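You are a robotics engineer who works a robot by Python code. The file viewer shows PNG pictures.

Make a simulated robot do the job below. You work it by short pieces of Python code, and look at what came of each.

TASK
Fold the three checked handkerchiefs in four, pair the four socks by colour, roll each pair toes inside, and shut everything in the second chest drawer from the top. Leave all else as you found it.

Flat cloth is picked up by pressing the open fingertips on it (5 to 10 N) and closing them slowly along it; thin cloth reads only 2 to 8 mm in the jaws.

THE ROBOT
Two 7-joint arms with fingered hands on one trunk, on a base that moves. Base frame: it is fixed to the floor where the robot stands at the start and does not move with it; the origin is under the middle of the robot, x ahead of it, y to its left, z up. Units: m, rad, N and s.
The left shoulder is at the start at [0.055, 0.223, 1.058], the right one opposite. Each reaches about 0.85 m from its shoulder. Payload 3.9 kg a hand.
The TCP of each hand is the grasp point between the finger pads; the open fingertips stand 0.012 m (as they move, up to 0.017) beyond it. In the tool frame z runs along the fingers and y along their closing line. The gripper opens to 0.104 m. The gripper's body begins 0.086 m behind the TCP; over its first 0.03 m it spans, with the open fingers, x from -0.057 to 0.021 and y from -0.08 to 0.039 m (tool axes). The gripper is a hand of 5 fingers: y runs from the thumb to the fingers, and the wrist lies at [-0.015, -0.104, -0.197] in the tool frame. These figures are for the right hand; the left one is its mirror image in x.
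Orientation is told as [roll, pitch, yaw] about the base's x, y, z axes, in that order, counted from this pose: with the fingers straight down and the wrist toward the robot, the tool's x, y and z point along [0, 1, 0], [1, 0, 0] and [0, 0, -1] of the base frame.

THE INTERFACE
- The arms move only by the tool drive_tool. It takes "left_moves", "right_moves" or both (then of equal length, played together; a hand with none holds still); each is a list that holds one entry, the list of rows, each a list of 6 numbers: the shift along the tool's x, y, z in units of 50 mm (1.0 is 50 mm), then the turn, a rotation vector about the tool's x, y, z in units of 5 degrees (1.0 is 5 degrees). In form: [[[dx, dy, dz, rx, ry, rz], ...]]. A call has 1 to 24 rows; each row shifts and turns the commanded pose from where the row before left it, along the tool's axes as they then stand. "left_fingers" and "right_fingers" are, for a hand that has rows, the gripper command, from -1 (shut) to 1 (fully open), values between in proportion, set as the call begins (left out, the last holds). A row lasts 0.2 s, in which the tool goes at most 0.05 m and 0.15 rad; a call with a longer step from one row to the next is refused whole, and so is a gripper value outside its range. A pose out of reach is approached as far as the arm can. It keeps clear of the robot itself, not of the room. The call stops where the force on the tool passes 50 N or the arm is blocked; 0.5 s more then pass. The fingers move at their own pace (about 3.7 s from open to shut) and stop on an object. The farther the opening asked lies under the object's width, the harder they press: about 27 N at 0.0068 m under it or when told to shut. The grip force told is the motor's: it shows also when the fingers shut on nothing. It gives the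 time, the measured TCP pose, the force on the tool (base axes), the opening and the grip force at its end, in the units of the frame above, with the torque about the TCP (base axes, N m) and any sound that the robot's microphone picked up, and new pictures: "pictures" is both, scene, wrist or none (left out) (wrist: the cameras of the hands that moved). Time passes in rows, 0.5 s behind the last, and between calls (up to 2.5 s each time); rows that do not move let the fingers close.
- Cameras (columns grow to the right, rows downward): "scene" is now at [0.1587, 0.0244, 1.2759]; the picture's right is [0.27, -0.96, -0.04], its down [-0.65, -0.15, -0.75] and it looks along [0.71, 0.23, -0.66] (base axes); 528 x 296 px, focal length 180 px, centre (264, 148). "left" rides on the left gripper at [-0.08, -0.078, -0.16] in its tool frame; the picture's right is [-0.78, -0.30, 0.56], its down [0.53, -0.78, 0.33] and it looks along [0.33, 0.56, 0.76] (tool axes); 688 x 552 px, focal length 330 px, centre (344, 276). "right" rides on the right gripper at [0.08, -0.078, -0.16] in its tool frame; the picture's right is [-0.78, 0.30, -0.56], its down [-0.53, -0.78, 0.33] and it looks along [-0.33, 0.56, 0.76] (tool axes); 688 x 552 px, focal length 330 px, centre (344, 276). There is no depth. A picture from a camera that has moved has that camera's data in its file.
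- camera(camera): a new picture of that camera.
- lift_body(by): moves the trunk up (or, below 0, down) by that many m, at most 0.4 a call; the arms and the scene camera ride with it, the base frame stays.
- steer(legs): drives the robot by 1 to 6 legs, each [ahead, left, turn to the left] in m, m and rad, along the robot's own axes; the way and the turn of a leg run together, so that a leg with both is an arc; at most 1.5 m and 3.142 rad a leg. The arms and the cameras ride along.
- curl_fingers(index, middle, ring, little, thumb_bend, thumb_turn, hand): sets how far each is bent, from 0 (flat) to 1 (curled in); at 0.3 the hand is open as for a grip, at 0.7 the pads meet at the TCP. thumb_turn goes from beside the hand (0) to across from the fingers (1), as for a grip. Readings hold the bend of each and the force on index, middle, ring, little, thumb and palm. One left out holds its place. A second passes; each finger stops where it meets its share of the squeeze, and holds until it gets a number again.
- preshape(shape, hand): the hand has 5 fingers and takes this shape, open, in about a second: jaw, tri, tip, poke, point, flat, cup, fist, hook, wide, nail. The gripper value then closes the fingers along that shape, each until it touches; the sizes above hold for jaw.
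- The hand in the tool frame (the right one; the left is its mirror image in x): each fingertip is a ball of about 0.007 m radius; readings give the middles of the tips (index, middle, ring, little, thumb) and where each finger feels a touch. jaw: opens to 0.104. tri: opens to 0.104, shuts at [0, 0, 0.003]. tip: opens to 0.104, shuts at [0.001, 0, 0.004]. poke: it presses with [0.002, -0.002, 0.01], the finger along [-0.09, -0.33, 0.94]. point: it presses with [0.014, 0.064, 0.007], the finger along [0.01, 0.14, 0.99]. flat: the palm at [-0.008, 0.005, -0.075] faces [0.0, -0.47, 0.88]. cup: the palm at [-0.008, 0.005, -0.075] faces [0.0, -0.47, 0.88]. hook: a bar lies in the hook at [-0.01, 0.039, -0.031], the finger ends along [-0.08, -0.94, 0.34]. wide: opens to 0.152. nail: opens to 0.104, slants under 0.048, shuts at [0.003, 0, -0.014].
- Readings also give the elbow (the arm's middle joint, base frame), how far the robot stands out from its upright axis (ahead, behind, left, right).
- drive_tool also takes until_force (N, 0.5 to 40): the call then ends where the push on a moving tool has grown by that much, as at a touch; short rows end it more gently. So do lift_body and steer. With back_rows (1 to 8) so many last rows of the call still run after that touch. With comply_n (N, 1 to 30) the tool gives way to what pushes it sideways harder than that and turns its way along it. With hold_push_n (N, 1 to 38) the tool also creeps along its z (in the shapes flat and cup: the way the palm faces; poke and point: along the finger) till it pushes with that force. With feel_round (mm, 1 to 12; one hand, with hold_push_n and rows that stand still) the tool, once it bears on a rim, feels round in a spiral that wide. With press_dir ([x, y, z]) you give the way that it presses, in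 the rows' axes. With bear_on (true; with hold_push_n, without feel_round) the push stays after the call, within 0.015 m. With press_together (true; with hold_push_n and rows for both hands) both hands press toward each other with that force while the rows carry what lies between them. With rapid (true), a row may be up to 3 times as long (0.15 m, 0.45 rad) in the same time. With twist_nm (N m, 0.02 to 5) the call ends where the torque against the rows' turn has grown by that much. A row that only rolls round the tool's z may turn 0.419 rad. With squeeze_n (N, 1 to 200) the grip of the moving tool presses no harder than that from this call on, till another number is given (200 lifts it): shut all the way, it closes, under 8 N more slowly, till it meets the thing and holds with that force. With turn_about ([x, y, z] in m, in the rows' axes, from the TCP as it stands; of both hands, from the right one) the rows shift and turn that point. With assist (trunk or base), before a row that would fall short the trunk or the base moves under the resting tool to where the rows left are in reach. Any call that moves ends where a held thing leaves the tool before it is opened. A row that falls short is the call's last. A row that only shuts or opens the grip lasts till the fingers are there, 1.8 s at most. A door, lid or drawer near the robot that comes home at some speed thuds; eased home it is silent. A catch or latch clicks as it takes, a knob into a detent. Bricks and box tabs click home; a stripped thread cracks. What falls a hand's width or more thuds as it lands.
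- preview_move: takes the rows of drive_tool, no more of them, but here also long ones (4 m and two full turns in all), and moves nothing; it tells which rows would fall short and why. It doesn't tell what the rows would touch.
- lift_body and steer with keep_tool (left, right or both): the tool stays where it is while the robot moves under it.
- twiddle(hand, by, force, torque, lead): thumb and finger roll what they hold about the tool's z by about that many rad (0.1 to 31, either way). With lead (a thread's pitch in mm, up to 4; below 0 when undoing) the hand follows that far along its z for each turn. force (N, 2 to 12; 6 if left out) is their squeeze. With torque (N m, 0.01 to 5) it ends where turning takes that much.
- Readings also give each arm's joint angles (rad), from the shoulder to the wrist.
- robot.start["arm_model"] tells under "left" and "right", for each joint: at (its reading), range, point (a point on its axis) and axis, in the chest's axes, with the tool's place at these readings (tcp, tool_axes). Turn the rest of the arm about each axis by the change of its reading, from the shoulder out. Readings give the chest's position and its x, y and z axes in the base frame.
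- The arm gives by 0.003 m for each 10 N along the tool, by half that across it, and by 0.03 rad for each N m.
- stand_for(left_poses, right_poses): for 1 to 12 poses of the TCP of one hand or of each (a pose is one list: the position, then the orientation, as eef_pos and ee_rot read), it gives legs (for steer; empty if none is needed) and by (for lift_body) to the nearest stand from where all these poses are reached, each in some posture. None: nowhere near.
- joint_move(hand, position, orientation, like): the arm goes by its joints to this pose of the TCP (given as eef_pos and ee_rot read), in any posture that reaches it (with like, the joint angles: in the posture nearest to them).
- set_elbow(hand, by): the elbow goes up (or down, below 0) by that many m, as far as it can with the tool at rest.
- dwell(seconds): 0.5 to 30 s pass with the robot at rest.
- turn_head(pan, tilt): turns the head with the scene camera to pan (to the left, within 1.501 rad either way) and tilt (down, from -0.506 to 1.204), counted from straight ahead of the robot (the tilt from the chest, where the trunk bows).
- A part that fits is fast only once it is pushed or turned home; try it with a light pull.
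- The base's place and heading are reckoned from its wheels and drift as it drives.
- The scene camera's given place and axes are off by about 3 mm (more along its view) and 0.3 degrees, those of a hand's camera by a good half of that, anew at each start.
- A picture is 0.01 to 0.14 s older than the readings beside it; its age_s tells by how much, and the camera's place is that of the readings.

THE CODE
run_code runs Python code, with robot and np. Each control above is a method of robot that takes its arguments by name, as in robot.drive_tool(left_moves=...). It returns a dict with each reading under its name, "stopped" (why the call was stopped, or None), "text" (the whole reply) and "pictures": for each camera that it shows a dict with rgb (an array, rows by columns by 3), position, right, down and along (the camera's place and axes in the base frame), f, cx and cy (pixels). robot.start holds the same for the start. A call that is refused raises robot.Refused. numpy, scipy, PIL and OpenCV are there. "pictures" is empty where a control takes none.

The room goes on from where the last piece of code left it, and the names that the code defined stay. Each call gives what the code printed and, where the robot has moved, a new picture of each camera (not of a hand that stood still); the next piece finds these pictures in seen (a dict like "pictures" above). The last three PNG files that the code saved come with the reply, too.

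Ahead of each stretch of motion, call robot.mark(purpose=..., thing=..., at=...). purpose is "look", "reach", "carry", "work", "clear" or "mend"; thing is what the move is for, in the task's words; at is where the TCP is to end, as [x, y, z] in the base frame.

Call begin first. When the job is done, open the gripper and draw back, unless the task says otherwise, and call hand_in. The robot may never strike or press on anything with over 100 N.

Request:
begin()

```text
The code runs in /workdir/runs/start0.
time_s: 0.0
left_eef_pos: [0.4864, 0.257, 0.7298]
left_ee_rot: [0.0, 0.002, 0.002]
left_wrist_force: [0.0, 0.0, 0.0]
left_moment: [0.0, 0.0, 0.0]
left_gripper_width: 0.1037
left_gripper_force: 0.0
left_shape: jaw
left_bend: [0.3, 0.3, 0.3, 0.3, 0.3, 0.97]
left_finger forces: [0.0, 0.0, 0.0, 0.1, 0.0, 0.0]
left_fingertips: [[-0.0063, 0.0585, 0.0029], [0.011, 0.0596, 0.0037], [0.0275, 0.0598, -0.0005], [0.043, 0.0574, -0.0194], [0.0001, -0.0584, 0.0022]]
left_joint angles: [0.545, 0.845, -0.532, 2.08, 0.527, -1.37, 0.738]
left_elbow: [0.156, 0.461, 0.856]
right_eef_pos: [0.5096, -0.1567, 0.7841]
right_ee_rot: [0.0, 0.0, 0.0]
right_wrist_force: [0.0, 0.0, 0.0]
right_moment: [0.0, 0.0, 0.0]
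right_gripper_width: 0.1037
right_gripper_force: 0.1
right_shape: jaw
right_bend: [0.3, 0.3, 0.3, 0.3, 0.3, 0.97]
right_finger forces: [0.1, 0.0, 0.0, 0.0, 0.1, 0.0]
right_fingertips: [[0.0053, 0.058, 0.0034], [-0.0103, 0.0593, 0.0041], [-0.028, 0.059, -0.0001], [-0.0433, 0.057, -0.0188], [-0.0001, -0.0589, 0.0011]]
right_joint angles: [1.124, 0.757, -1.093, 2.056, -2.524, 1.506, -2.037]
right_elbow: [0.266, -0.435, 0.923]
trunk travel left (down, up): [-0.181, 0.21]
robot x, y, heading: [0.0006, 0.002, 0.005]
stands out: [0.58, 0.42, 0.54, 0.51]
chest position: [0.0172, 0.0004, 1.0634]
chest axes: [[0.9873, -0.0001, -0.1588], [0.0, 1.0, -0.0004], [0.1588, 0.0003, 0.9873]]
head pan, tilt: [0.272, 0.572]
at 0 s; pictures: scene, right, left
```

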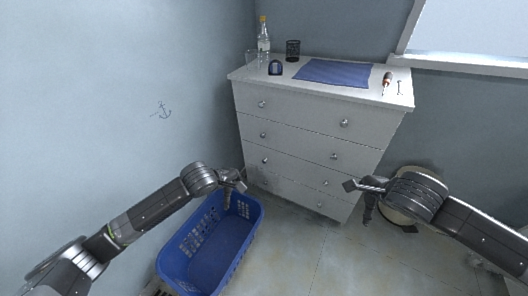

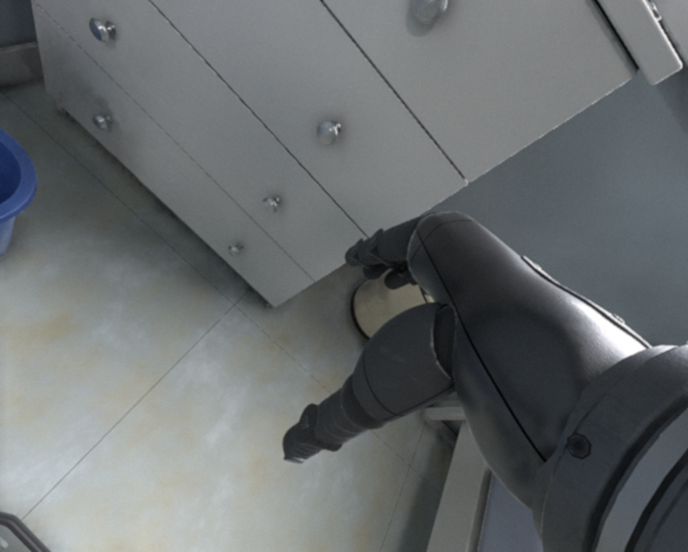

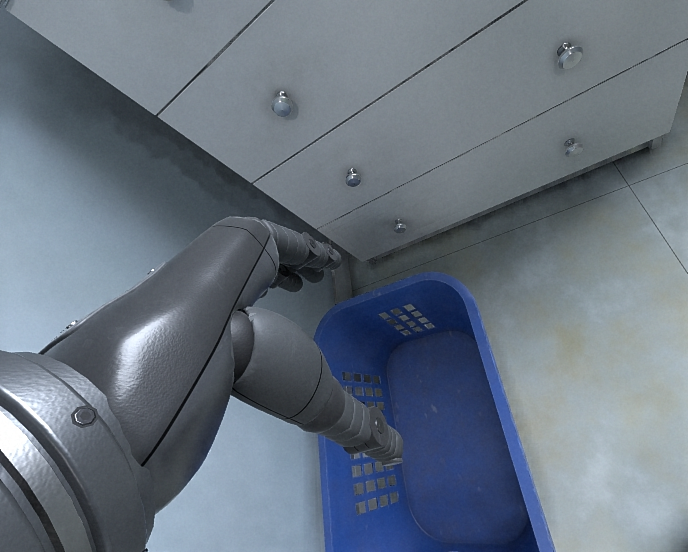

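```python
from PIL import Image
import numpy as np, cv2
s=robot.start
print(s.keys())
print(s['text'] if 'text' in s else '')
p=s['pictures']['scene']
print({k:v for k,v in p.items() if k!='rgb'})
def save(p,name,scale=3,crop=None):
    im=Image.fromarray(p['rgb'])
    if crop: im=im.crop(crop)
    im=im.resize((int(im.width*scale),int(im.height*scale)),Image.LANCZOS)
    im.save(name)
save(p,'a.png',3)
print(s['arm_model'])
```

```text
dict_keys(['stopped', 'text', 'time_s', 'left_eef_pos', 'left_ee_rot', 'left_wrist_force', 'left_moment', 'left_gripper_width', 'left_gripper_force', 'left_shape', 'left_bend', 'left_finger forces', 'left_fingertips', 'left_joint angles', 'left_elbow', 'right_eef_pos', 'right_ee_rot', 'right_wrist_force', 'right_moment', 'right_gripper_width', 'right_gripper_force', 'right_shape', 'right_bend', 'right_finger forces', 'right_fingertips', 'right_joint angles', 'right_elbow', 'trunk travel left (down, up)', 'robot x, y, heading', 'stands out', 'chest position', 'chest axes', 'head pan, tilt', 'pictures', 'arm_model'])
time_s: 0.0
left_eef_pos: [0.4864, 0.257, 0.7298]
left_ee_rot: [0.0, 0.002, 0.002]
left_wrist_force: [0.0, 0.0, 0.0]
left_moment: [0.0, 0.0, 0.0]
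left_gripper_width: 0.1037
left_gripper_force: 0.0
left_shape: jaw
left_bend: [0.3, 0.3, 0.3, 0.3, 0.3, 0.97]
left_finger forces: [0.0, 0.0, 0.0, 0.1, 0.0, 0.0]
left_fingertips: [[-0.0063, 0.0585, 0.0029], [0.011, 0.0596, 0.0037], [0.0275, 0.0598, -0.0005], [0.043, 0.0574, -0.0194], [0.0001, -0.0584, 0.0022]]
left_joint angles: [0.545, 0.845, -0.532, 2.08, 0.527, -1.37, 0.738]
left_elbow: [0.156, 0.461, 0.856]
right_eef_pos: [0.5096, -0.1567, 0.7841]
right_ee_rot: [0.0, 0.0, 0.0]
right_wrist_force: [0.0, 0.0, 0.0]
right_moment: [0.0, 0.0, 0.0]
right_gripper_width: 0.1037
right_gripper_force: 0.1
right_shape: jaw
right_bend: [0.3, 0.3, 0.3, 0.3, 0.3, 0.97]
right_finger forces: [0.1, 0.0, 0.0, 0.0, 0.1, 0.0]
right_fingertips: [[0.0053, 0.058, 0.0034], [-0.0103, 0.0593, 0.0041], [-0.028, 0.059, -0.0001], [-0.0433, 0.057, -0.0188], [-0.0001, -0.0589, 0.0011]]
right_joint angles: [1.124, 0.757, -1.093, 2.056, -2.524, 1.506, -2.037]
right_elbow: [0.266, -0.435, 0.923]
trunk travel left (down, up): [-0.181, 0.21]
robot x, y, heading: [0.0006, 0.002, 0.005]
stands out: [0.58, 0.42, 0.54, 0.51]
chest position: [0.0172, 0.0004, 1.0634]
chest axes: [[0.9873, -0.0001, -0.1588], [0.0, 1.0, -0.0004], [0.1588, 0.0003, 0.9873]]
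head pan, tilt: [0.272, 0.572]
{'position': array([0.1587, 0.0244, 1.2759]), 'right': array([ 0.2653, -0.9632, -0.0423]), 'down': array([-0.648 , -0.1456, -0.7475]), 'along': array([ 0.7139,  0.2258, -0.6629]), 'f': 180.2, 'cx': 264.0, 'cy': 148.0, 'age_s': 0.035}
{'left': {'at': [0.54454, 0.84404, -0.53198, 2.08043, 0.52674, -1.37096, 0.73862], 'range': [[-1.15192, 2.96706], [-0.40143, 2.56563], [-2.56563, 2.56563], [0.03491, 2.51327], [-2.86234, 2.86234], [-2.00713, 2.00713], [-3.00197, 3.00197]], 'point': [[0.0384, 0.1532, 0.0005], [0.0384, 0.2227, 0.0005], [0.0723, 0.2961, -0.0553], [0.1701, 0.4608, -0.183], [0.2478, 0.4068, -0.1544], [0.3807, 0.2713, -0.0753], [0.4203, 0.2714, -0.1134]], 'axis': [[0.0001, -1.0, -0.0003], [0.8546, -0.0001, 0.5193], [-0.345, -0.7475, 0.5676], [-0.099, -0.5724, -0.814], [-0.6464, 0.6589, -0.3847], [-0.4659, -0.7402, -0.4849], [-0.7206, -0.0007, 0.6934]], 'slides': [False, False, False, False, False, False, False], 'tcp': [0.515, 0.2565, -0.2535], 'tool_axes': [[-0.0013, 1.0, -0.0003], [0.9874, 0.0013, 0.1582], [0.1582, -0.0001, -0.9874]]}, 'right': {'at': [1.12382, 0.75835, -1.0931, 2.056, -2.52287, 1.50604, -2.03732], 'range': [[-1.15192, 2.96706], [-0.40143, 2.56563], [-2.56563, 2.56563], [0.03491, 2.51327], [-2.86234, 2.86234], [-2.00713, 2.00713], [-3.00197, 3.00197]], 'point': [[0.0384, -0.1539, 0.0004], [0.0384, -0.2234, 0.0004], [0.1028, -0.291, -0.0304], [0.268, -0.4358, -0.0992], [0.3212, -0.3557, -0.0762], [0.3946, -0.1725, -0.0185], [0.4343, -0.1724, -0.0566]], 'axis': [[0.0001, -1.0, -0.0003], [-0.431, 0.0003, -0.9024], [0.6551, -0.6876, -0.3131], [0.0975, -0.3341, 0.9375], [0.3572, 0.891, 0.2804], [-0.6181, 0.4505, -0.6442], [0.7219, 0.001, -0.692]], 'slides': [False, False, False, False, False, False, False], 'tcp': [0.5293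, -0.1572, -0.1965], 'tool_axes': [[-0.0002, 1.0, 0.0013], [0.9871, -0.0001, 0.1601], [0.1601, 0.0013, -0.9871]]}}
at 0 s; pictures: a.png
```

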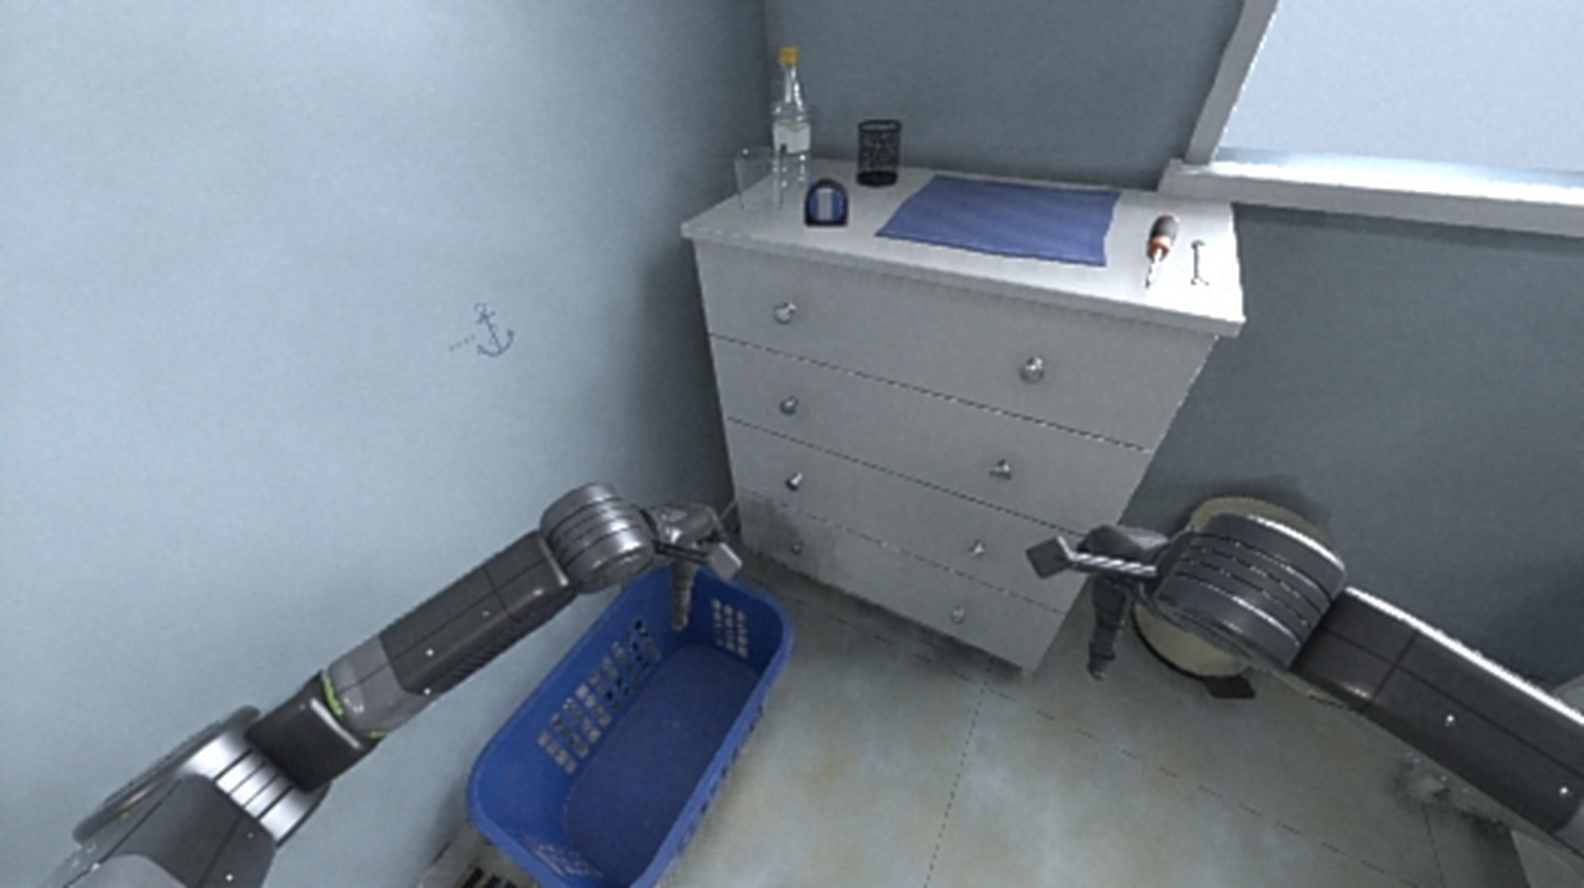

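```python
robot.mark(purpose="look",thing="handkerchiefs and socks",at=[0.51,-0.157,0.784])
r=robot.turn_head(pan=-1.2,tilt=0.45)
p1=r['pictures']['scene']
print({k:v for k,v in p1.items() if k!='rgb'})
save(p1,'a.png',3)
```

```text
{'position': array([ 0.1084, -0.0853,  1.2951]), 'right': array([-0.9203, -0.362 ,  0.1481]), 'down': array([-0.2989,  0.4066, -0.8633]), 'along': array([ 0.2523, -0.8388, -0.4824]), 'f': 180.2, 'cx': 264.0, 'cy': 148.0, 'age_s': 0.041}
at 2 s; pictures: scene, a.png
```

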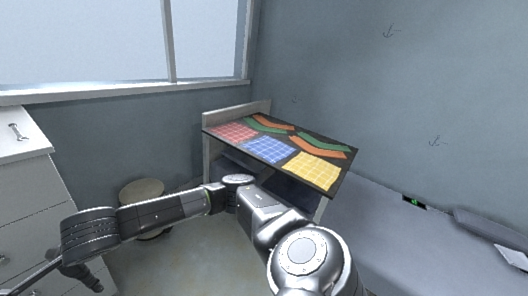

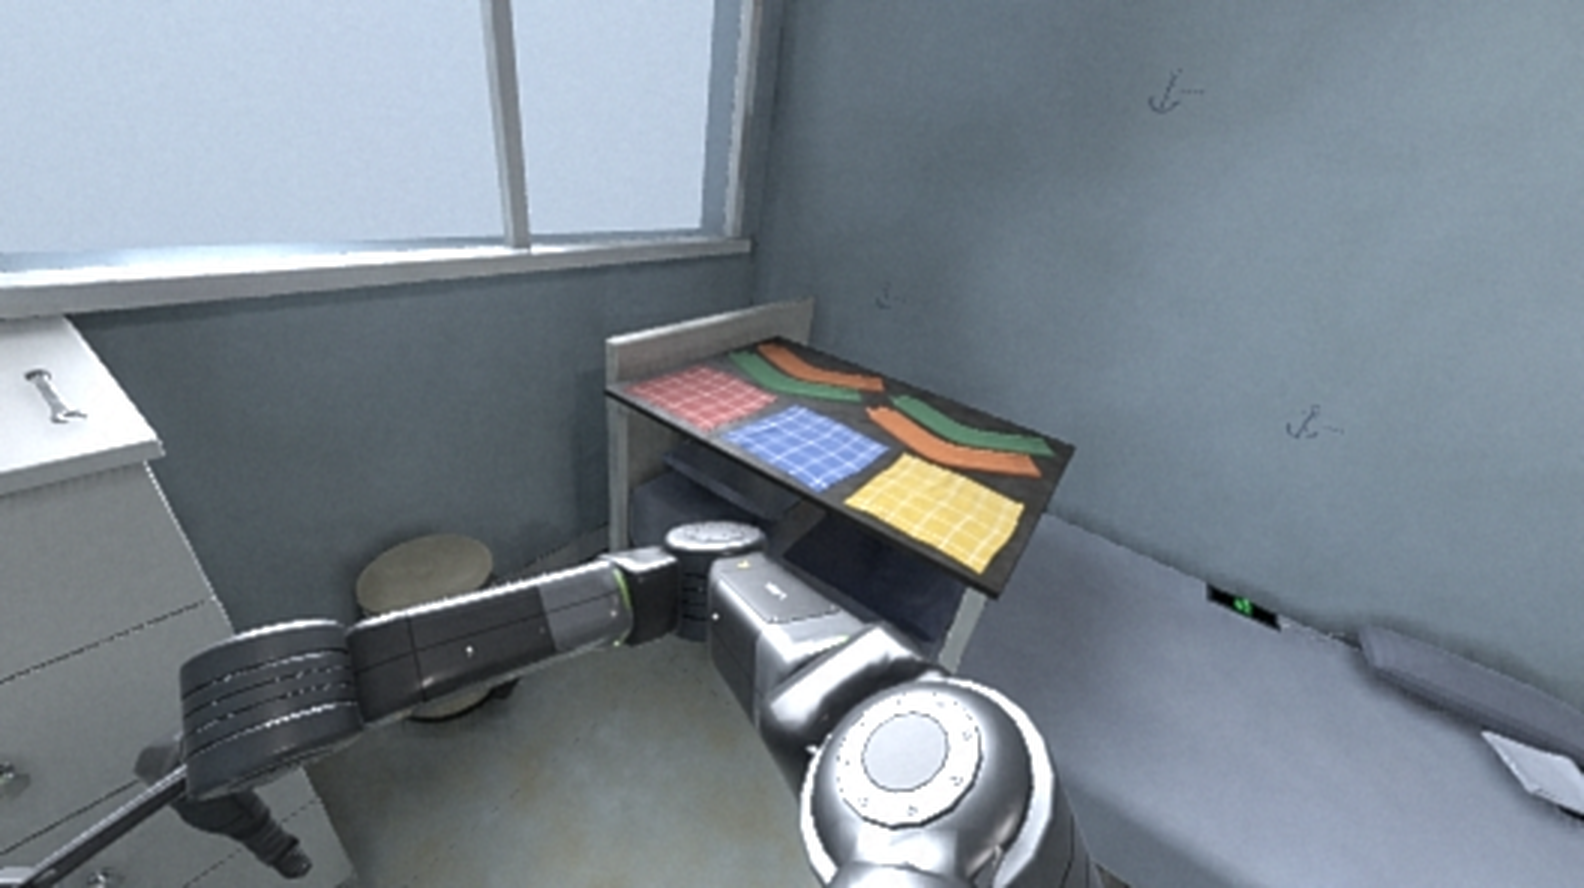

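```python
def ray(p,u,v):
    d=np.array(p['along'])+np.array(p['right'])*(u-p['cx'])/p['f']+np.array(p['down'])*(v-p['cy'])/p['f']
    return d/np.linalg.norm(d)
def hit(p,u,v,z):
    d=ray(p,u,v); o=np.array(p['position']); t=(z-o[2])/d[2]; return o+t*d
def proj(p,X):
    d=np.array(X)-np.array(p['position']); z=d@np.array(p['along'])
    return np.array([p['cx']+p['f']*(d@np.array(p['right']))/z, p['cy']+p['f']*(d@np.array(p['down']))/z])
def tri(obs):
    A=np.zeros((3,3));b=np.zeros(3)
    for p,u,v in obs:
        d=ray(p,u,v);M=np.eye(3)-np.outer(d,d);A+=M;b+=M@np.array(p['position'])
    X=np.linalg.solve(A,b)
    return X,[np.round(proj(p,X)-[u,v],1) for p,u,v in obs]
np.set_printoptions(precision=4,suppress=True,linewidth=150)
p0=robot.start['pictures']['scene'];pl0=robot.start['pictures']['left'];pr0=robot.start['pictures']['right']
for z in (0.7,0.75,0.8,0.85):
    print(z,[hit(p1,u/3,v/3,z)[:2] for u,v in [(606,392),(998,595),(1075,447),(775,337)]])
print('chest floor',hit(p0,1032/3,672/3,0),hit(p0,742/3,545/3,0))
# knobs
print('k2 right',tri([(p0,1001/3,469/3),(pr0,329,131)]))
print('k2 left',tri([(p0,789/3,406/3),(pl0,282,103)]))
print('k3 right',tri([(p0,978/3,549/3),(pr0,272,203),(pl0,569,56)]))
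print('k3 left',tri([(p0,794/3,482/3),(pr0,101,30),(pl0,353,177)]))
print('k1 right',tri([(p0,1032/3,369/3),(pr0,428,8)]))
print('basket',[hit(p0,u/3,v/3,0.25)[:2] for u,v in [(793,630),(670,565),(470,790),(660,880)]])
print('bin',hit(p1,440/3,715/3,0),hit(p0,1230/3,695/3,0))
print('table leg',hit(p1,620/3,560/3,0))
```

```text
0.7 [array([ 0.8983, -1.0809]), array([-0.0538, -0.8553]), array([-0.2274, -1.5758]), array([ 0.7491, -1.7941])]
0.75 [array([ 0.8319, -0.9972]), array([-0.0402, -0.7906]), array([-0.1991, -1.4506]), array([ 0.6952, -1.6505])]
0.8 [array([ 0.7655, -0.9136]), array([-0.0266, -0.7259]), array([-0.1709, -1.3253]), array([ 0.6414, -1.5069])]
0.85 [array([ 0.6992, -0.8299]), array([-0.013 , -0.6612]), array([-0.1427, -1.2001]), array([ 0.5876, -1.3634])]
chest floor [ 0.8733 -0.3125  0.    ] [1.0666 0.484  0.    ]
k2 right (array([ 0.8608, -0.1095,  0.6352]), [array([-0.8,  0.4]), array([2.9, 0. ])])
k2 left (array([0.979 , 0.2886, 0.6166]), [array([-0.5, -0.2]), array([ 1.6, -0.8])])
k3 right (array([ 0.8714, -0.111 ,  0.4068]), [array([-1.1,  0.5]), array([2.2, 1.5]), array([-0.8, -2.4])])
k3 left (array([0.9519, 0.2822, 0.4212]), [array([-0.9,  0.6]), array([2. , 0.5]), array([ 0.3, -2.3])])
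k1 right (array([ 0.8856, -0.1147,  0.8185]), [array([-1.1,  0.2]), array([3.7, 1.9])])
basket [array([0.7066, 0.2183]), array([0.795 , 0.5377]), array([0.2884, 0.6736]), array([0.2621, 0.3051])]
bin [ 1.0067 -0.5965  0.    ] [ 0.926  -0.7358  0.    ]
table leg [ 0.9799 -1.2384  0.    ]
at 2 s; pictures: none, as the robot has not moved
```

```python
from scipy.spatial.transform import Rotation as Rot, Slerp
R0=np.array([[0,1,0],[1,0,0],[0,0,-1.]]).T
def rpy2R(r): return Rot.from_euler('xyz',r).as_matrix()@R0
def R2rpy(R): return Rot.from_matrix(R@R0.T).as_euler('xyz')
S=dict(r)
for z in (0.1,0.2,0.3):
    print(z,'base corner',hit(p0,462/3,828/3,z),hit(p0,420/3,885/3,z),hit(p0,540/3,885/3,z),hit(pr0,10,515,z),hit(pr0,48,550,z))
for z in (0.4,0.5):
    print('bed',z,hit(p1,1100/3,825/3,z),hit(p1,1050/3,515/3,z),hit(p1,1350/3,640/3,z),hit(p1,635/3,495/3,z))
print('bed floor',hit(p1,1100/3,870/3,0))
print('basket', tri([(p0,793/3,632/3),(pl0,472,300)]))
yaw=-1.805
for z in (0.75,0.85):
    a=hit(p1,800/3,445/3,z); b=hit(p1,960/3,420/3,z);c=hit(p1,810/3,365/3,z)
    print(a,b,c)
    o=robot.stand_for(left_poses=[[*a,0,0,yaw],[*c,0,0,yaw]],right_poses=[[*a,0,0,yaw],[*b,0,0,yaw]])
    print(o)
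save(p1,'a.png',6,(190,80,380,240))
```

```text
0.1 base corner [0.251  0.7395 0.1   ] [0.1613 0.7523 0.1   ] [0.2165 0.5462 0.1   ] [ 0.2672 -0.0406  0.1   ] [ 0.2377 -0.1201  0.1   ]
0.2 base corner [0.2431 0.6787 0.2   ] [0.1611 0.6904 0.2   ] [0.2116 0.5018 0.2   ] [ 0.2868 -0.0448  0.2   ] [ 0.2608 -0.1149  0.2   ]
0.3 base corner [0.2353 0.6179 0.3   ] [0.1608 0.6285 0.3   ] [0.2067 0.4575 0.3   ] [ 0.3063 -0.049   0.3   ] [ 0.2838 -0.1096  0.3   ]
bed 0.4 [-0.3209 -0.7599  0.4   ] [-0.2771 -1.7186  0.4   ] [-1.0144 -1.569   0.4   ] [ 0.8332 -1.1109  0.4   ]
bed 0.5 [-0.2729 -0.6845  0.5   ] [-0.2341 -1.5361  0.5   ] [-0.889  -1.4032  0.5   ] [ 0.7522 -0.9963  0.5   ]
bed floor [-0.5012 -0.9556  0.    ]
basket (array([0.6037, 0.1997, 0.4129]), [array([-3.1,  1.5]), array([  4.3, -11.5])])
[ 0.3778 -1.0395  0.75  ] [ 0.0804 -1.4128  0.75  ] [ 0.5201 -1.4977  0.75  ]
{'stopped': None, 'text': 'legs: None\nby: None', 'legs': None, 'by': None, 'pictures': {}}
[ 0.3284 -0.8645  0.85  ] [ 0.0856 -1.1692  0.85  ] [ 0.4446 -1.2386  0.85  ]
{'stopped': None, 'text': 'legs: [[0.3, -0.525, 0.0], [0.0, 0.0, -1.571]]\nby: -0.1', 'legs': [[0.3, -0.525, 0.0], [0.0, 0.0, -1.571]], 'by': -0.1, 'pictures': {}}
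at 2 s; pictures: scene, a.png
```

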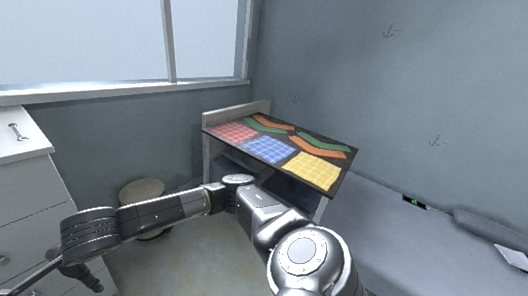

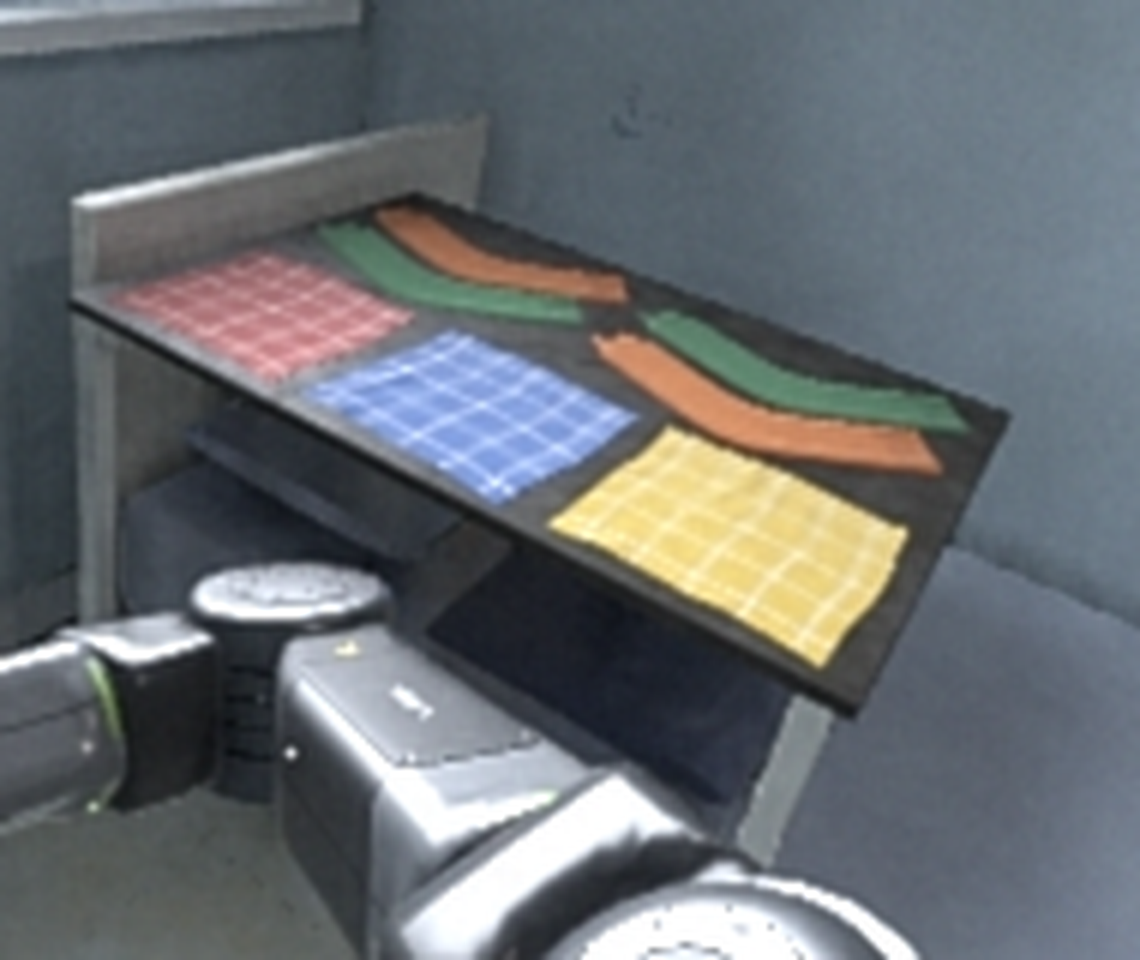

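```python
robot.mark(purpose="reach",thing="checked handkerchiefs",at=[0.5,-0.157,0.97])
r=robot.lift_body(by=0.19); S=dict(r)
print(r['text'])
p2=robot.camera(camera='scene')['pictures']['scene']
save(p2,'a.png',3)
save(p2,'b.png',6,(190,80,380,240))
```

```text
time_s: 4.9
left_eef_pos: [0.4867, 0.2568, 0.9188]
left_ee_rot: [-0.005, 0.005, 0.002]
left_wrist_force: [-0.1, 0.0, -0.3]
left_moment: [-0.02, -0.04, -0.01]
left_gripper_width: 0.1037
left_gripper_force: 0.0
left_shape: jaw
left_bend: [0.3, 0.3, 0.3, 0.3, 0.3, 0.97]
left_finger forces: [0.0, 0.0, 0.0, 0.0, 0.0, 0.0]
left_fingertips: [[-0.0063, 0.0585, 0.0029], [0.011, 0.0596, 0.0037], [0.0275, 0.0598, -0.0005], [0.043, 0.0574, -0.0194], [0.0001, -0.0584, 0.0022]]
left_joint angles: [0.426, 0.679, -0.457, 1.899, 0.485, -1.372, 0.571]
left_elbow: [0.134, 0.422, 1.028]
right_eef_pos: [0.5096, -0.1569, 0.9735]
right_ee_rot: [0.002, -0.002, 0.0]
right_wrist_force: [0.0, 0.2, -0.1]
right_moment: [-0.04, -0.01, -0.01]
right_gripper_width: 0.1037
right_gripper_force: 0.1
right_shape: jaw
right_bend: [0.3, 0.3, 0.3, 0.3, 0.3, 0.97]
right_finger forces: [0.0, 0.1, 0.0, 0.1, 0.0, 0.0]
right_fingertips: [[0.0053, 0.058, 0.0034], [-0.0103, 0.0593, 0.0041], [-0.028, 0.059, -0.0001], [-0.0433, 0.057, -0.0188], [-0.0001, -0.0589, 0.0011]]
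right_joint angles: [1.169, 0.745, -1.33, 1.876, -2.445, 1.326, -1.995]
right_elbow: [0.246, -0.431, 1.162]
trunk travel left (down, up): [-0.371, 0.02]
robot x, y, heading: [0.0006, 0.002, 0.005]
stands out: [0.58, 0.32, 0.5, 0.5]
chest position: [-0.0279, 0.0002, 1.2573]
chest axes: [[1.0, 0.0, -0.0033], [0.0, 1.0, -0.0001], [0.0033, 0.0001, 1.0]]
head pan, tilt: [-1.201, 0.452]
at 5 s; pictures: scene, right, left, a.png, b.png
```

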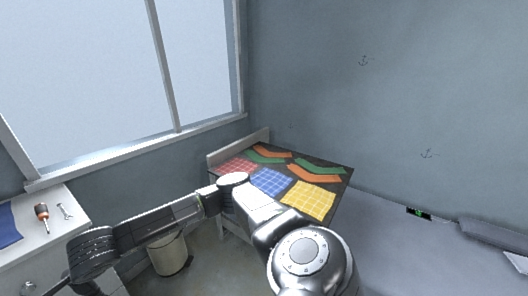

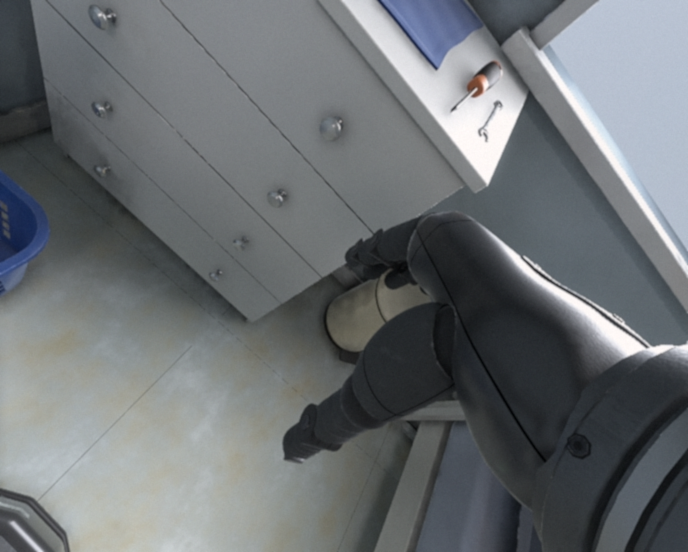

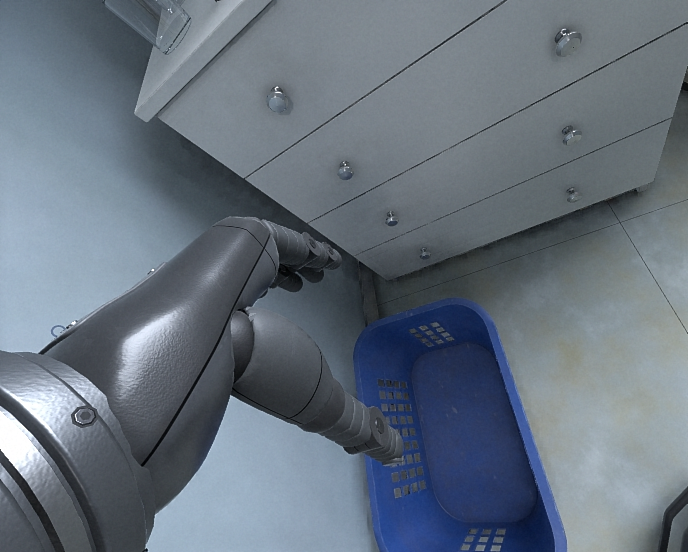

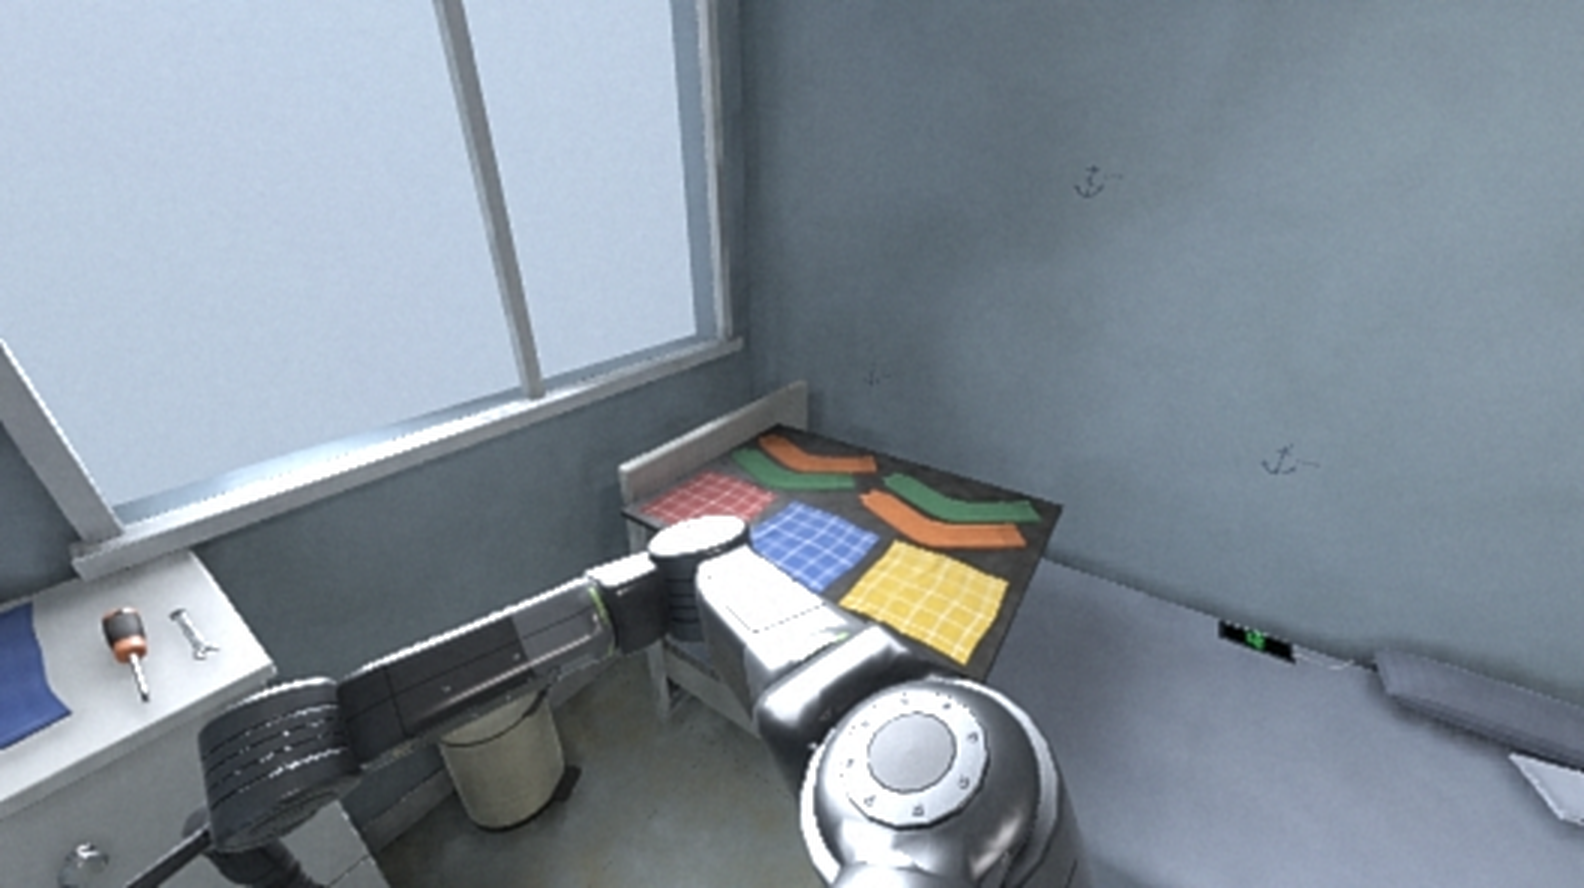

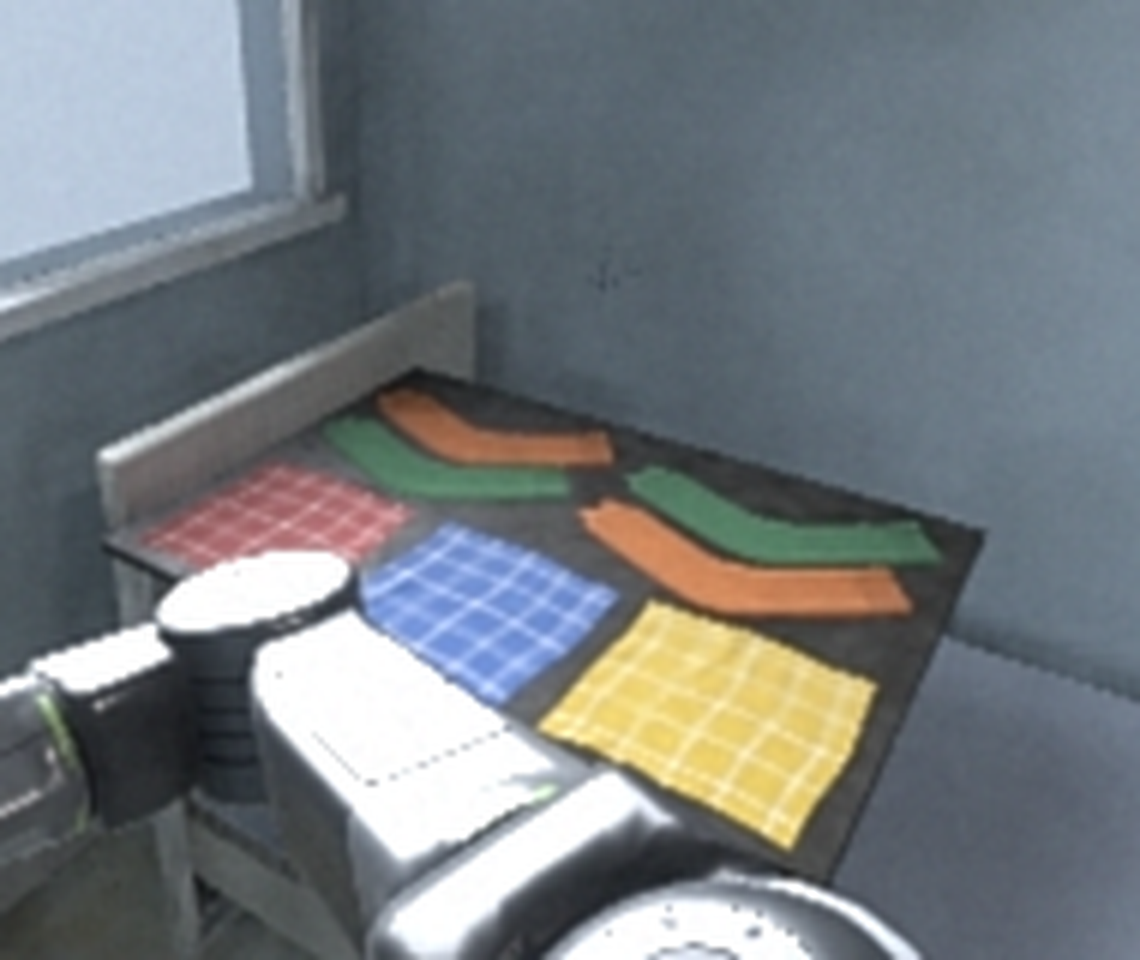

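```python
def c6(u,v): return (190+u/6,80+v/6)
pts={'yNR':((823,667),(792,850)),'yFR':((910,527),(878,685)),'yFL':((668,427),(650,600)),'yNL':((550,525),(540,730)),'tFR':((1012,415),(988,532)),'tNL':((70,300),(103,545)),'tFL':((415,192),(418,368)),'bFR':((640,415),(618,595))}
for k,(a,b) in pts.items():
    print(k,tri([(p1,*c6(*a)),(p2,*c6(*b))]))
pl2=seen['left'];pr2=seen['right']
print('k2r',tri([(pr0,329,131),(pr2,277,198),(pl2,571,134)]))
print('k2l',tri([(pl0,282,103),(pl2,345,170),(pr2,101,109)]))
print('k1r',tri([(pr2,331,128),(pl2,568,42)]))
print('k1l',tri([(pr2,101,18),(pl2,278,99)]))
print('k3r',tri([(pr0,272,203),(pr2,240,242),(pl0,569,56),(pl2,572,194)]))
print('bedleg',hit(p2,663/3,720/3,0), 'bin',hit(p2,570/3,798/3,0),hit(p2,490/3,828/3,0))
print('basket rim far',tri([(pl0,432,272),(pl2,455,298)]))
for z in (0.2,0.25,0.3): print(z,[hit(pl2,u,v,z) for u,v in [(497,322),(565,540)]],[hit(pl2,u,v,z) for u,v in [(662,550),(670,505),(686,488)]],[hit(pr2,u,v,z) for u,v in [(0,487),(35,498),(65,535)]])
print(tri([(pr0,15,515),(pr2,35,498)]))
```

```text
yNR (array([-0.0111, -0.8107,  0.762 ]), [array([0.2, 0.2]), array([-0.1, -0.2])])
yFR (array([-0.0712, -1.0401,  0.7781]), [array([0.2, 0.2]), array([-0.2, -0.2])])
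yFL (array([ 0.1724, -1.1185,  0.7629]), [array([0., 0.]), array([-0., -0.])])
yNL (array([ 0.2293, -0.8675,  0.7657]), [array([0.2, 0.2]), array([-0.2, -0.1])])
tFR (array([-0.1979, -1.4294,  0.7574]), [array([0.1, 0.1]), array([-0.1, -0.1])])
tNL (array([ 0.8278, -0.9883,  0.7594]), [array([-0., -0.]), array([0.1, 0. ])])
tFL (array([ 0.6784, -1.6382,  0.7586]), [array([0.4, 0.2]), array([-0.4, -0.2])])
bFR (array([ 0.2016, -1.0811,  0.7863]), [array([-0.1, -0.1]), array([0.1, 0.1])])
k2r (array([ 0.7909, -0.079 ,  0.646 ]), [array([-28.5,   7.2]), array([-26.8,  11.8]), array([ 10.5, -69. ])])
k2l (array([0.8168, 0.2329, 0.6859]), [array([ 20.9, -10. ]), array([32.1,  9.9]), array([-31. , -63.1])])
k1r (array([ 0.8012, -0.0742,  0.7846]), [array([-47.3,  27.6]), array([  2. , -83.1])])
k1l (array([0.7865, 0.2083, 0.8511]), [array([-41.1, -89.1]), array([58.5,  6.4])])
k3r (array([ 0.8065, -0.0786,  0.4494]), [array([-19. ,   2.5]), array([-17. ,   6.4]), array([5.8, 8.2]), array([  3.8, -45.7])])
bedleg [ 0.8029 -0.9963  0.    ] bin [ 0.9047 -0.7042  0.    ] [ 1.0432 -0.5693  0.    ]
basket rim far (array([0.7554, 0.2678, 0.2417]), [array([-0.9,  0.7]), array([ 0.7, -0.6])])
0.2 [array([0.6625, 0.2166, 0.2   ]), array([0.2415, 0.3275, 0.2   ])] [array([0.1981, 0.1924, 0.2   ]), array([0.2501, 0.1405, 0.2   ]), array([0.2657, 0.1039, 0.2   ])] [array([0.2839, 0.0049, 0.2   ]), array([ 0.2827, -0.0546,  0.2   ]), array([ 0.2439, -0.1359,  0.2   ])]
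0.25 [array([0.6482, 0.2145, 0.25  ]), array([0.2511, 0.319 , 0.25  ])] [array([0.2102, 0.1916, 0.25  ]), array([0.2593, 0.1427, 0.25  ]), array([0.274 , 0.1081, 0.25  ])] [array([0.2919, 0.0005, 0.25  ]), array([ 0.2907, -0.0557,  0.25  ]), array([ 0.254 , -0.1327,  0.25  ])]
0.3 [array([0.6339, 0.2123, 0.3   ]), array([0.2608, 0.3106, 0.3   ])] [array([0.2223, 0.1908, 0.3   ]), array([0.2685, 0.1449, 0.3   ]), array([0.2823, 0.1124, 0.3   ])] [array([ 0.2998, -0.0038,  0.3   ]), array([ 0.2987, -0.0569,  0.3   ]), array([ 0.264 , -0.1295,  0.3   ])]
(array([ 0.2664, -0.0493,  0.0926]), [array([1.4, 1.1]), array([-1.1, -1. ])])
at 5 s; pictures: none, as the robot has not moved
```

```python
def leg_to(cur,goal):
    th=goal[2]-cur[2]; d=np.array(goal[:2])-np.array(cur[:2])
    a=cur[2]+th/2; c,s_=np.cos(a),np.sin(a)
    k=np.sinc(th/2/np.pi)
    return [float((c*d[0]+s_*d[1])/k),float((-s_*d[0]+c*d[1])/k),float(th)]
HD=-1.805
F=np.array([np.cos(HD),np.sin(HD),0]);L=np.array([-np.sin(HD),np.cos(HD),0]);Z=np.array([0,0,1.])
def W(f,l,z=0): return F*f+L*l+Z*z
def T(X): X=np.array(X,float); return np.array([X[:2]@F[:2],X[:2]@L[:2],X[2] if len(X)>2 else 0])
cur=S['robot x, y, heading']
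l1=leg_to(cur,[0.03,-0.22,-0.8]);print(l1)
robot.mark(purpose="reach",thing="yellow checked handkerchief",at=list(W(0.9,0.17,0.97)))
r=robot.steer(legs=[l1]);S=dict(r)
print(r['stopped'],r['robot x, y, heading'],r['stands out'])
if r['stopped'] is None and np.hypot(r['robot x, y, heading'][0]-0.03,r['robot x, y, heading'][1]+0.22)<0.04:
    g=W(0.38,0.33)
    l2=leg_to(S['robot x, y, heading'],[g[0],g[1],HD]);print(l2)
    r=robot.steer(legs=[l2]);S=dict(r)
    print(r['stopped'],r['robot x, y, heading'],r['stands out'])
    r=robot.turn_head(pan=0.0,tilt=0.9);S=dict(r)
    save(r['pictures']['scene'],'a.png',3)
```

```text
[0.11615822954215002, -0.19862979802667954, -0.805]
None [0.0289, -0.2195, -0.791] [0.58, 0.32, 0.5, 0.5]
[0.2853299444542001, 0.1412580594514872, -1.0139999999999998]
None [0.232, -0.4556, -1.798] [0.59, 0.32, 0.5, 0.5]
at 12 s; pictures: scene, right, left, a.png
```

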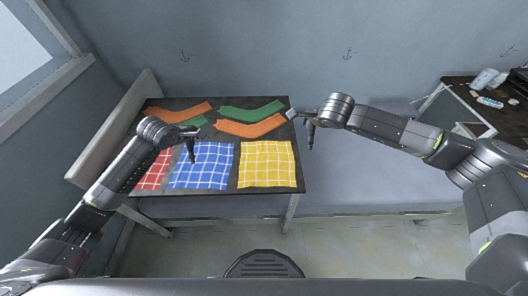

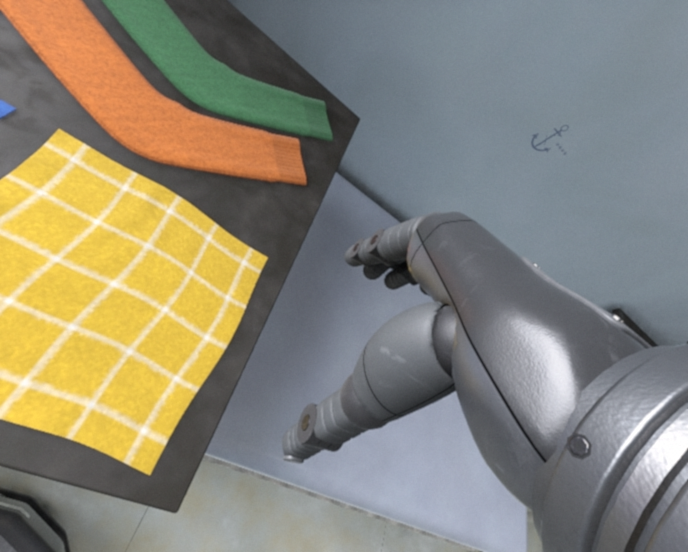

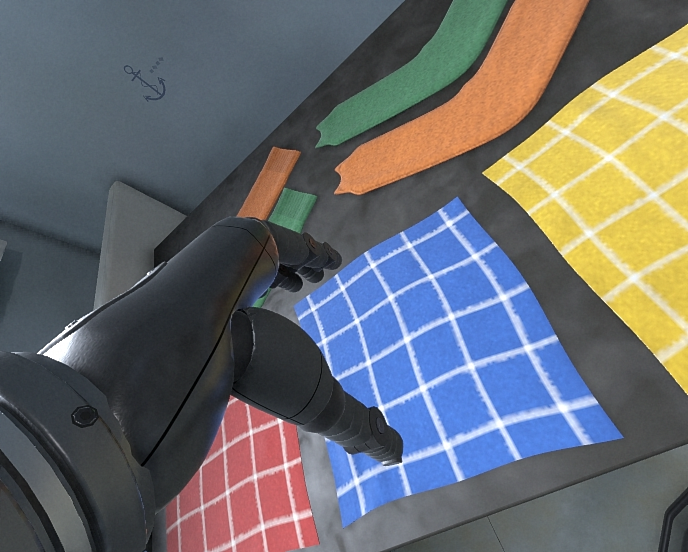

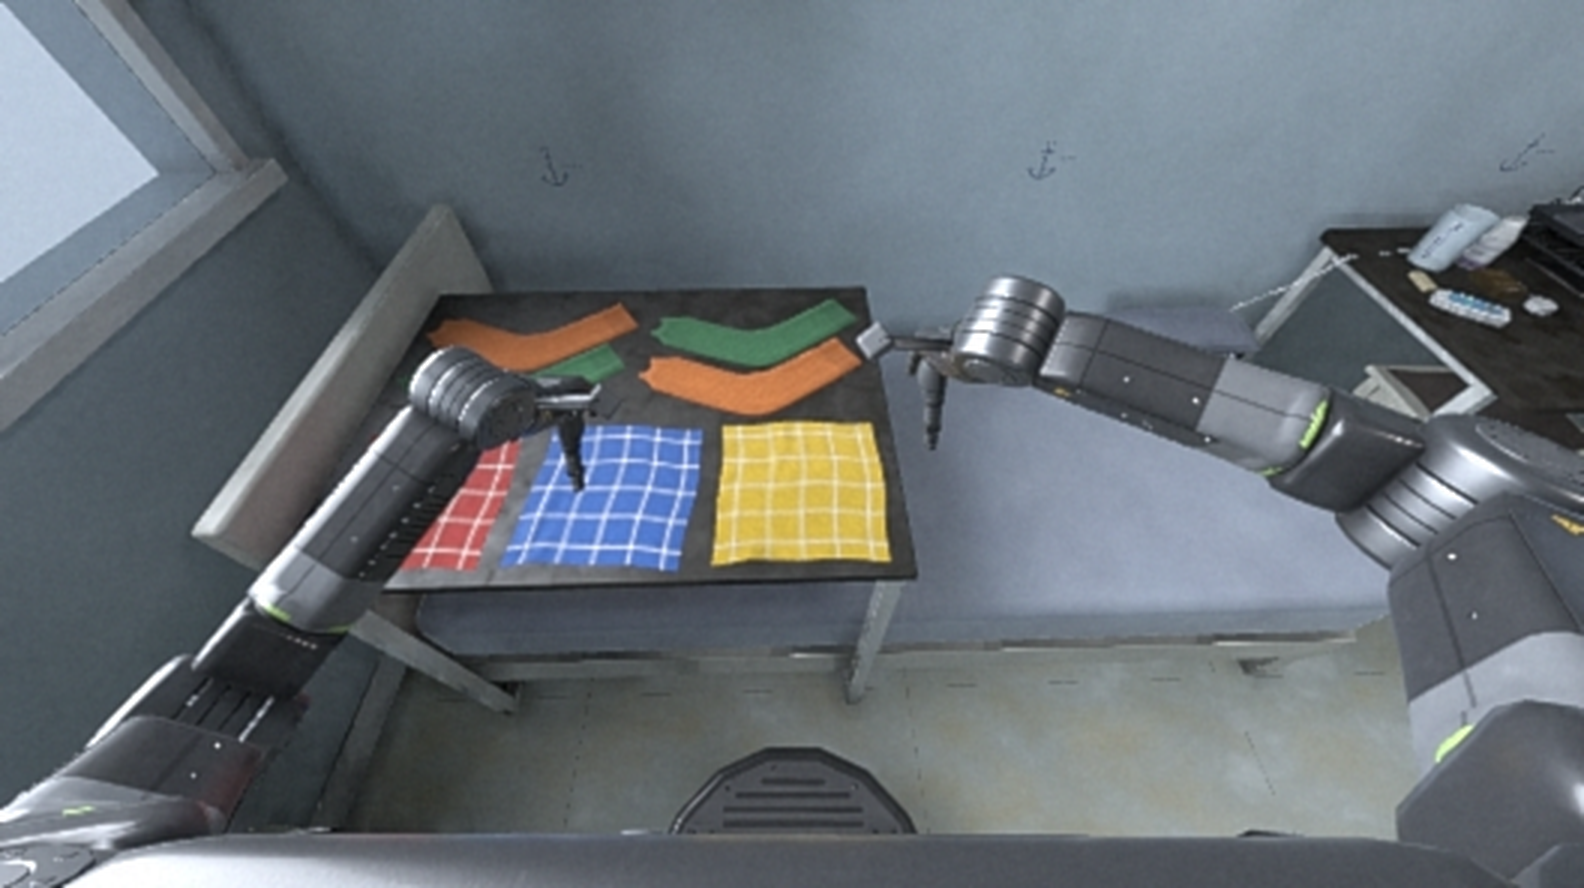

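```python
ps,pl,pr=seen['scene'],seen['left'],seen['right']
for n,o in {'yFL':[(pr,58,129),(pl,482,173),(ps,724/3,423/3)],'bFR':[(pr,15,110),(pl,459,197),(ps,703/3,430/3)],'yNR':[(pr,151,475),(ps,891/3,560/3)],'tNR':[(pr,177,512),(ps,917/3,575/3)],'tFR':[(pr,359,119),(ps,864/3,288/3)],'bNR':[(pl,623,437),(ps,677/3,571/3)]}.items():
    X,e=tri(o);print(n,T(X),e)
print(T(tri([(pr,58,129),(pl,482,173)])[0]),T(tri([(pr,15,110),(pl,459,197)])[0]))
ZT=0.76
from PIL import ImageDraw
def ortho(p,f0,f1,l0,l1,z=None,res=0.001,grid=0.05,name=None,marks=()):
    z=ZT if z is None else z
    fs=np.arange(f1,f0,-res);ls=np.arange(l1,l0,-res)
    ff,ll=np.meshgrid(fs,ls,indexing='ij')
    X=ff[...,None]*F+ll[...,None]*L+z*Z-np.array(p['position'])
    d=X@np.array(p['along']);d=np.where(d>0.01,d,np.nan)
    u=p['cx']+p['f']*(X@np.array(p['right']))/d-0.5;v=p['cy']+p['f']*(X@np.array(p['down']))/d-0.5
    im=cv2.remap(p['rgb'],np.nan_to_num(u,nan=-9).astype('f4'),np.nan_to_num(v,nan=-9).astype('f4'),cv2.INTER_CUBIC)
    I=Image.fromarray(im)
    if grid:
        D=ImageDraw.Draw(I,'RGBA')
        for f in np.arange(np.ceil(f0/grid)*grid,f1,grid):
            y=(f1-f)/res;D.line([(0,y),(I.width,y)],fill=(255,255,255,60));D.text((2,y-11),'%.2f'%f,fill=(255,255,255,255))
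        for l in np.arange(np.ceil(l0/grid)*grid,l1,grid):
            x=(l1-l)/res;D.line([(x,0),(x,I.height)],fill=(255,255,255,60));D.text((x+2,2),'%.2f'%l,fill=(255,255,255,255))
        for m in marks:
            x=(l1-m[1])/res;y=(f1-m[0])/res;D.ellipse([x-3,y-3,x+3,y+3],outline=(255,0,255,255))
    if name: I.save(name)
    return I
ortho(ps,0.7,1.5,0.05,1.15,name='a.png');ortho(pl,0.7,1.5,0.05,1.15,name='b.png');ortho(pr,0.7,1.5,0.05,1.15,name='c.png')
print('column foot',T(hit(ps,853/3,703/3,0)),'bed leg',T(hit(ps,510/3,712/3,0)),'base front',T(hit(ps,795/3,747/3,0.1)),T(hit(ps,795/3,747/3,0.2)),T([*S['robot x, y, heading'][:2],0]))
```

```text
yFL [1.0387 0.4552 0.7638] [array([ 1.9, -1.8]), array([-0.1, -6.5]), array([-0.7,  1.6])]
bFR [1.0288 0.4889 0.7622] [array([ 0.9, -0.1]), array([-0.3, -4.7]), array([-0.6,  1. ])]
yNR [0.796  0.1989 0.7699] [array([2. , 0.9]), array([-0.4, -0. ])]
tNR [0.7774 0.163  0.7621] [array([1.1, 0.4]), array([-0.2,  0. ])]
tFR [1.4621 0.1839 0.7393] [array([0.8, 0.3]), array([-0.3,  0.1])]
bNR [0.7776 0.4961 0.7659] [array([ 2.1, -3. ]), array([-0.6,  0.3])]
[1.0385 0.4581 0.7566] [1.029  0.4913 0.7573]
column foot [0.7841 0.1823 0.    ] bed leg [0.7564 1.0326 0.    ] base front [0.6701 0.3271 0.1   ] [0.6543 0.3275 0.2   ] [0.3888 0.3313 0.    ]
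at 12 s; pictures: a.png, b.png, c.png
```

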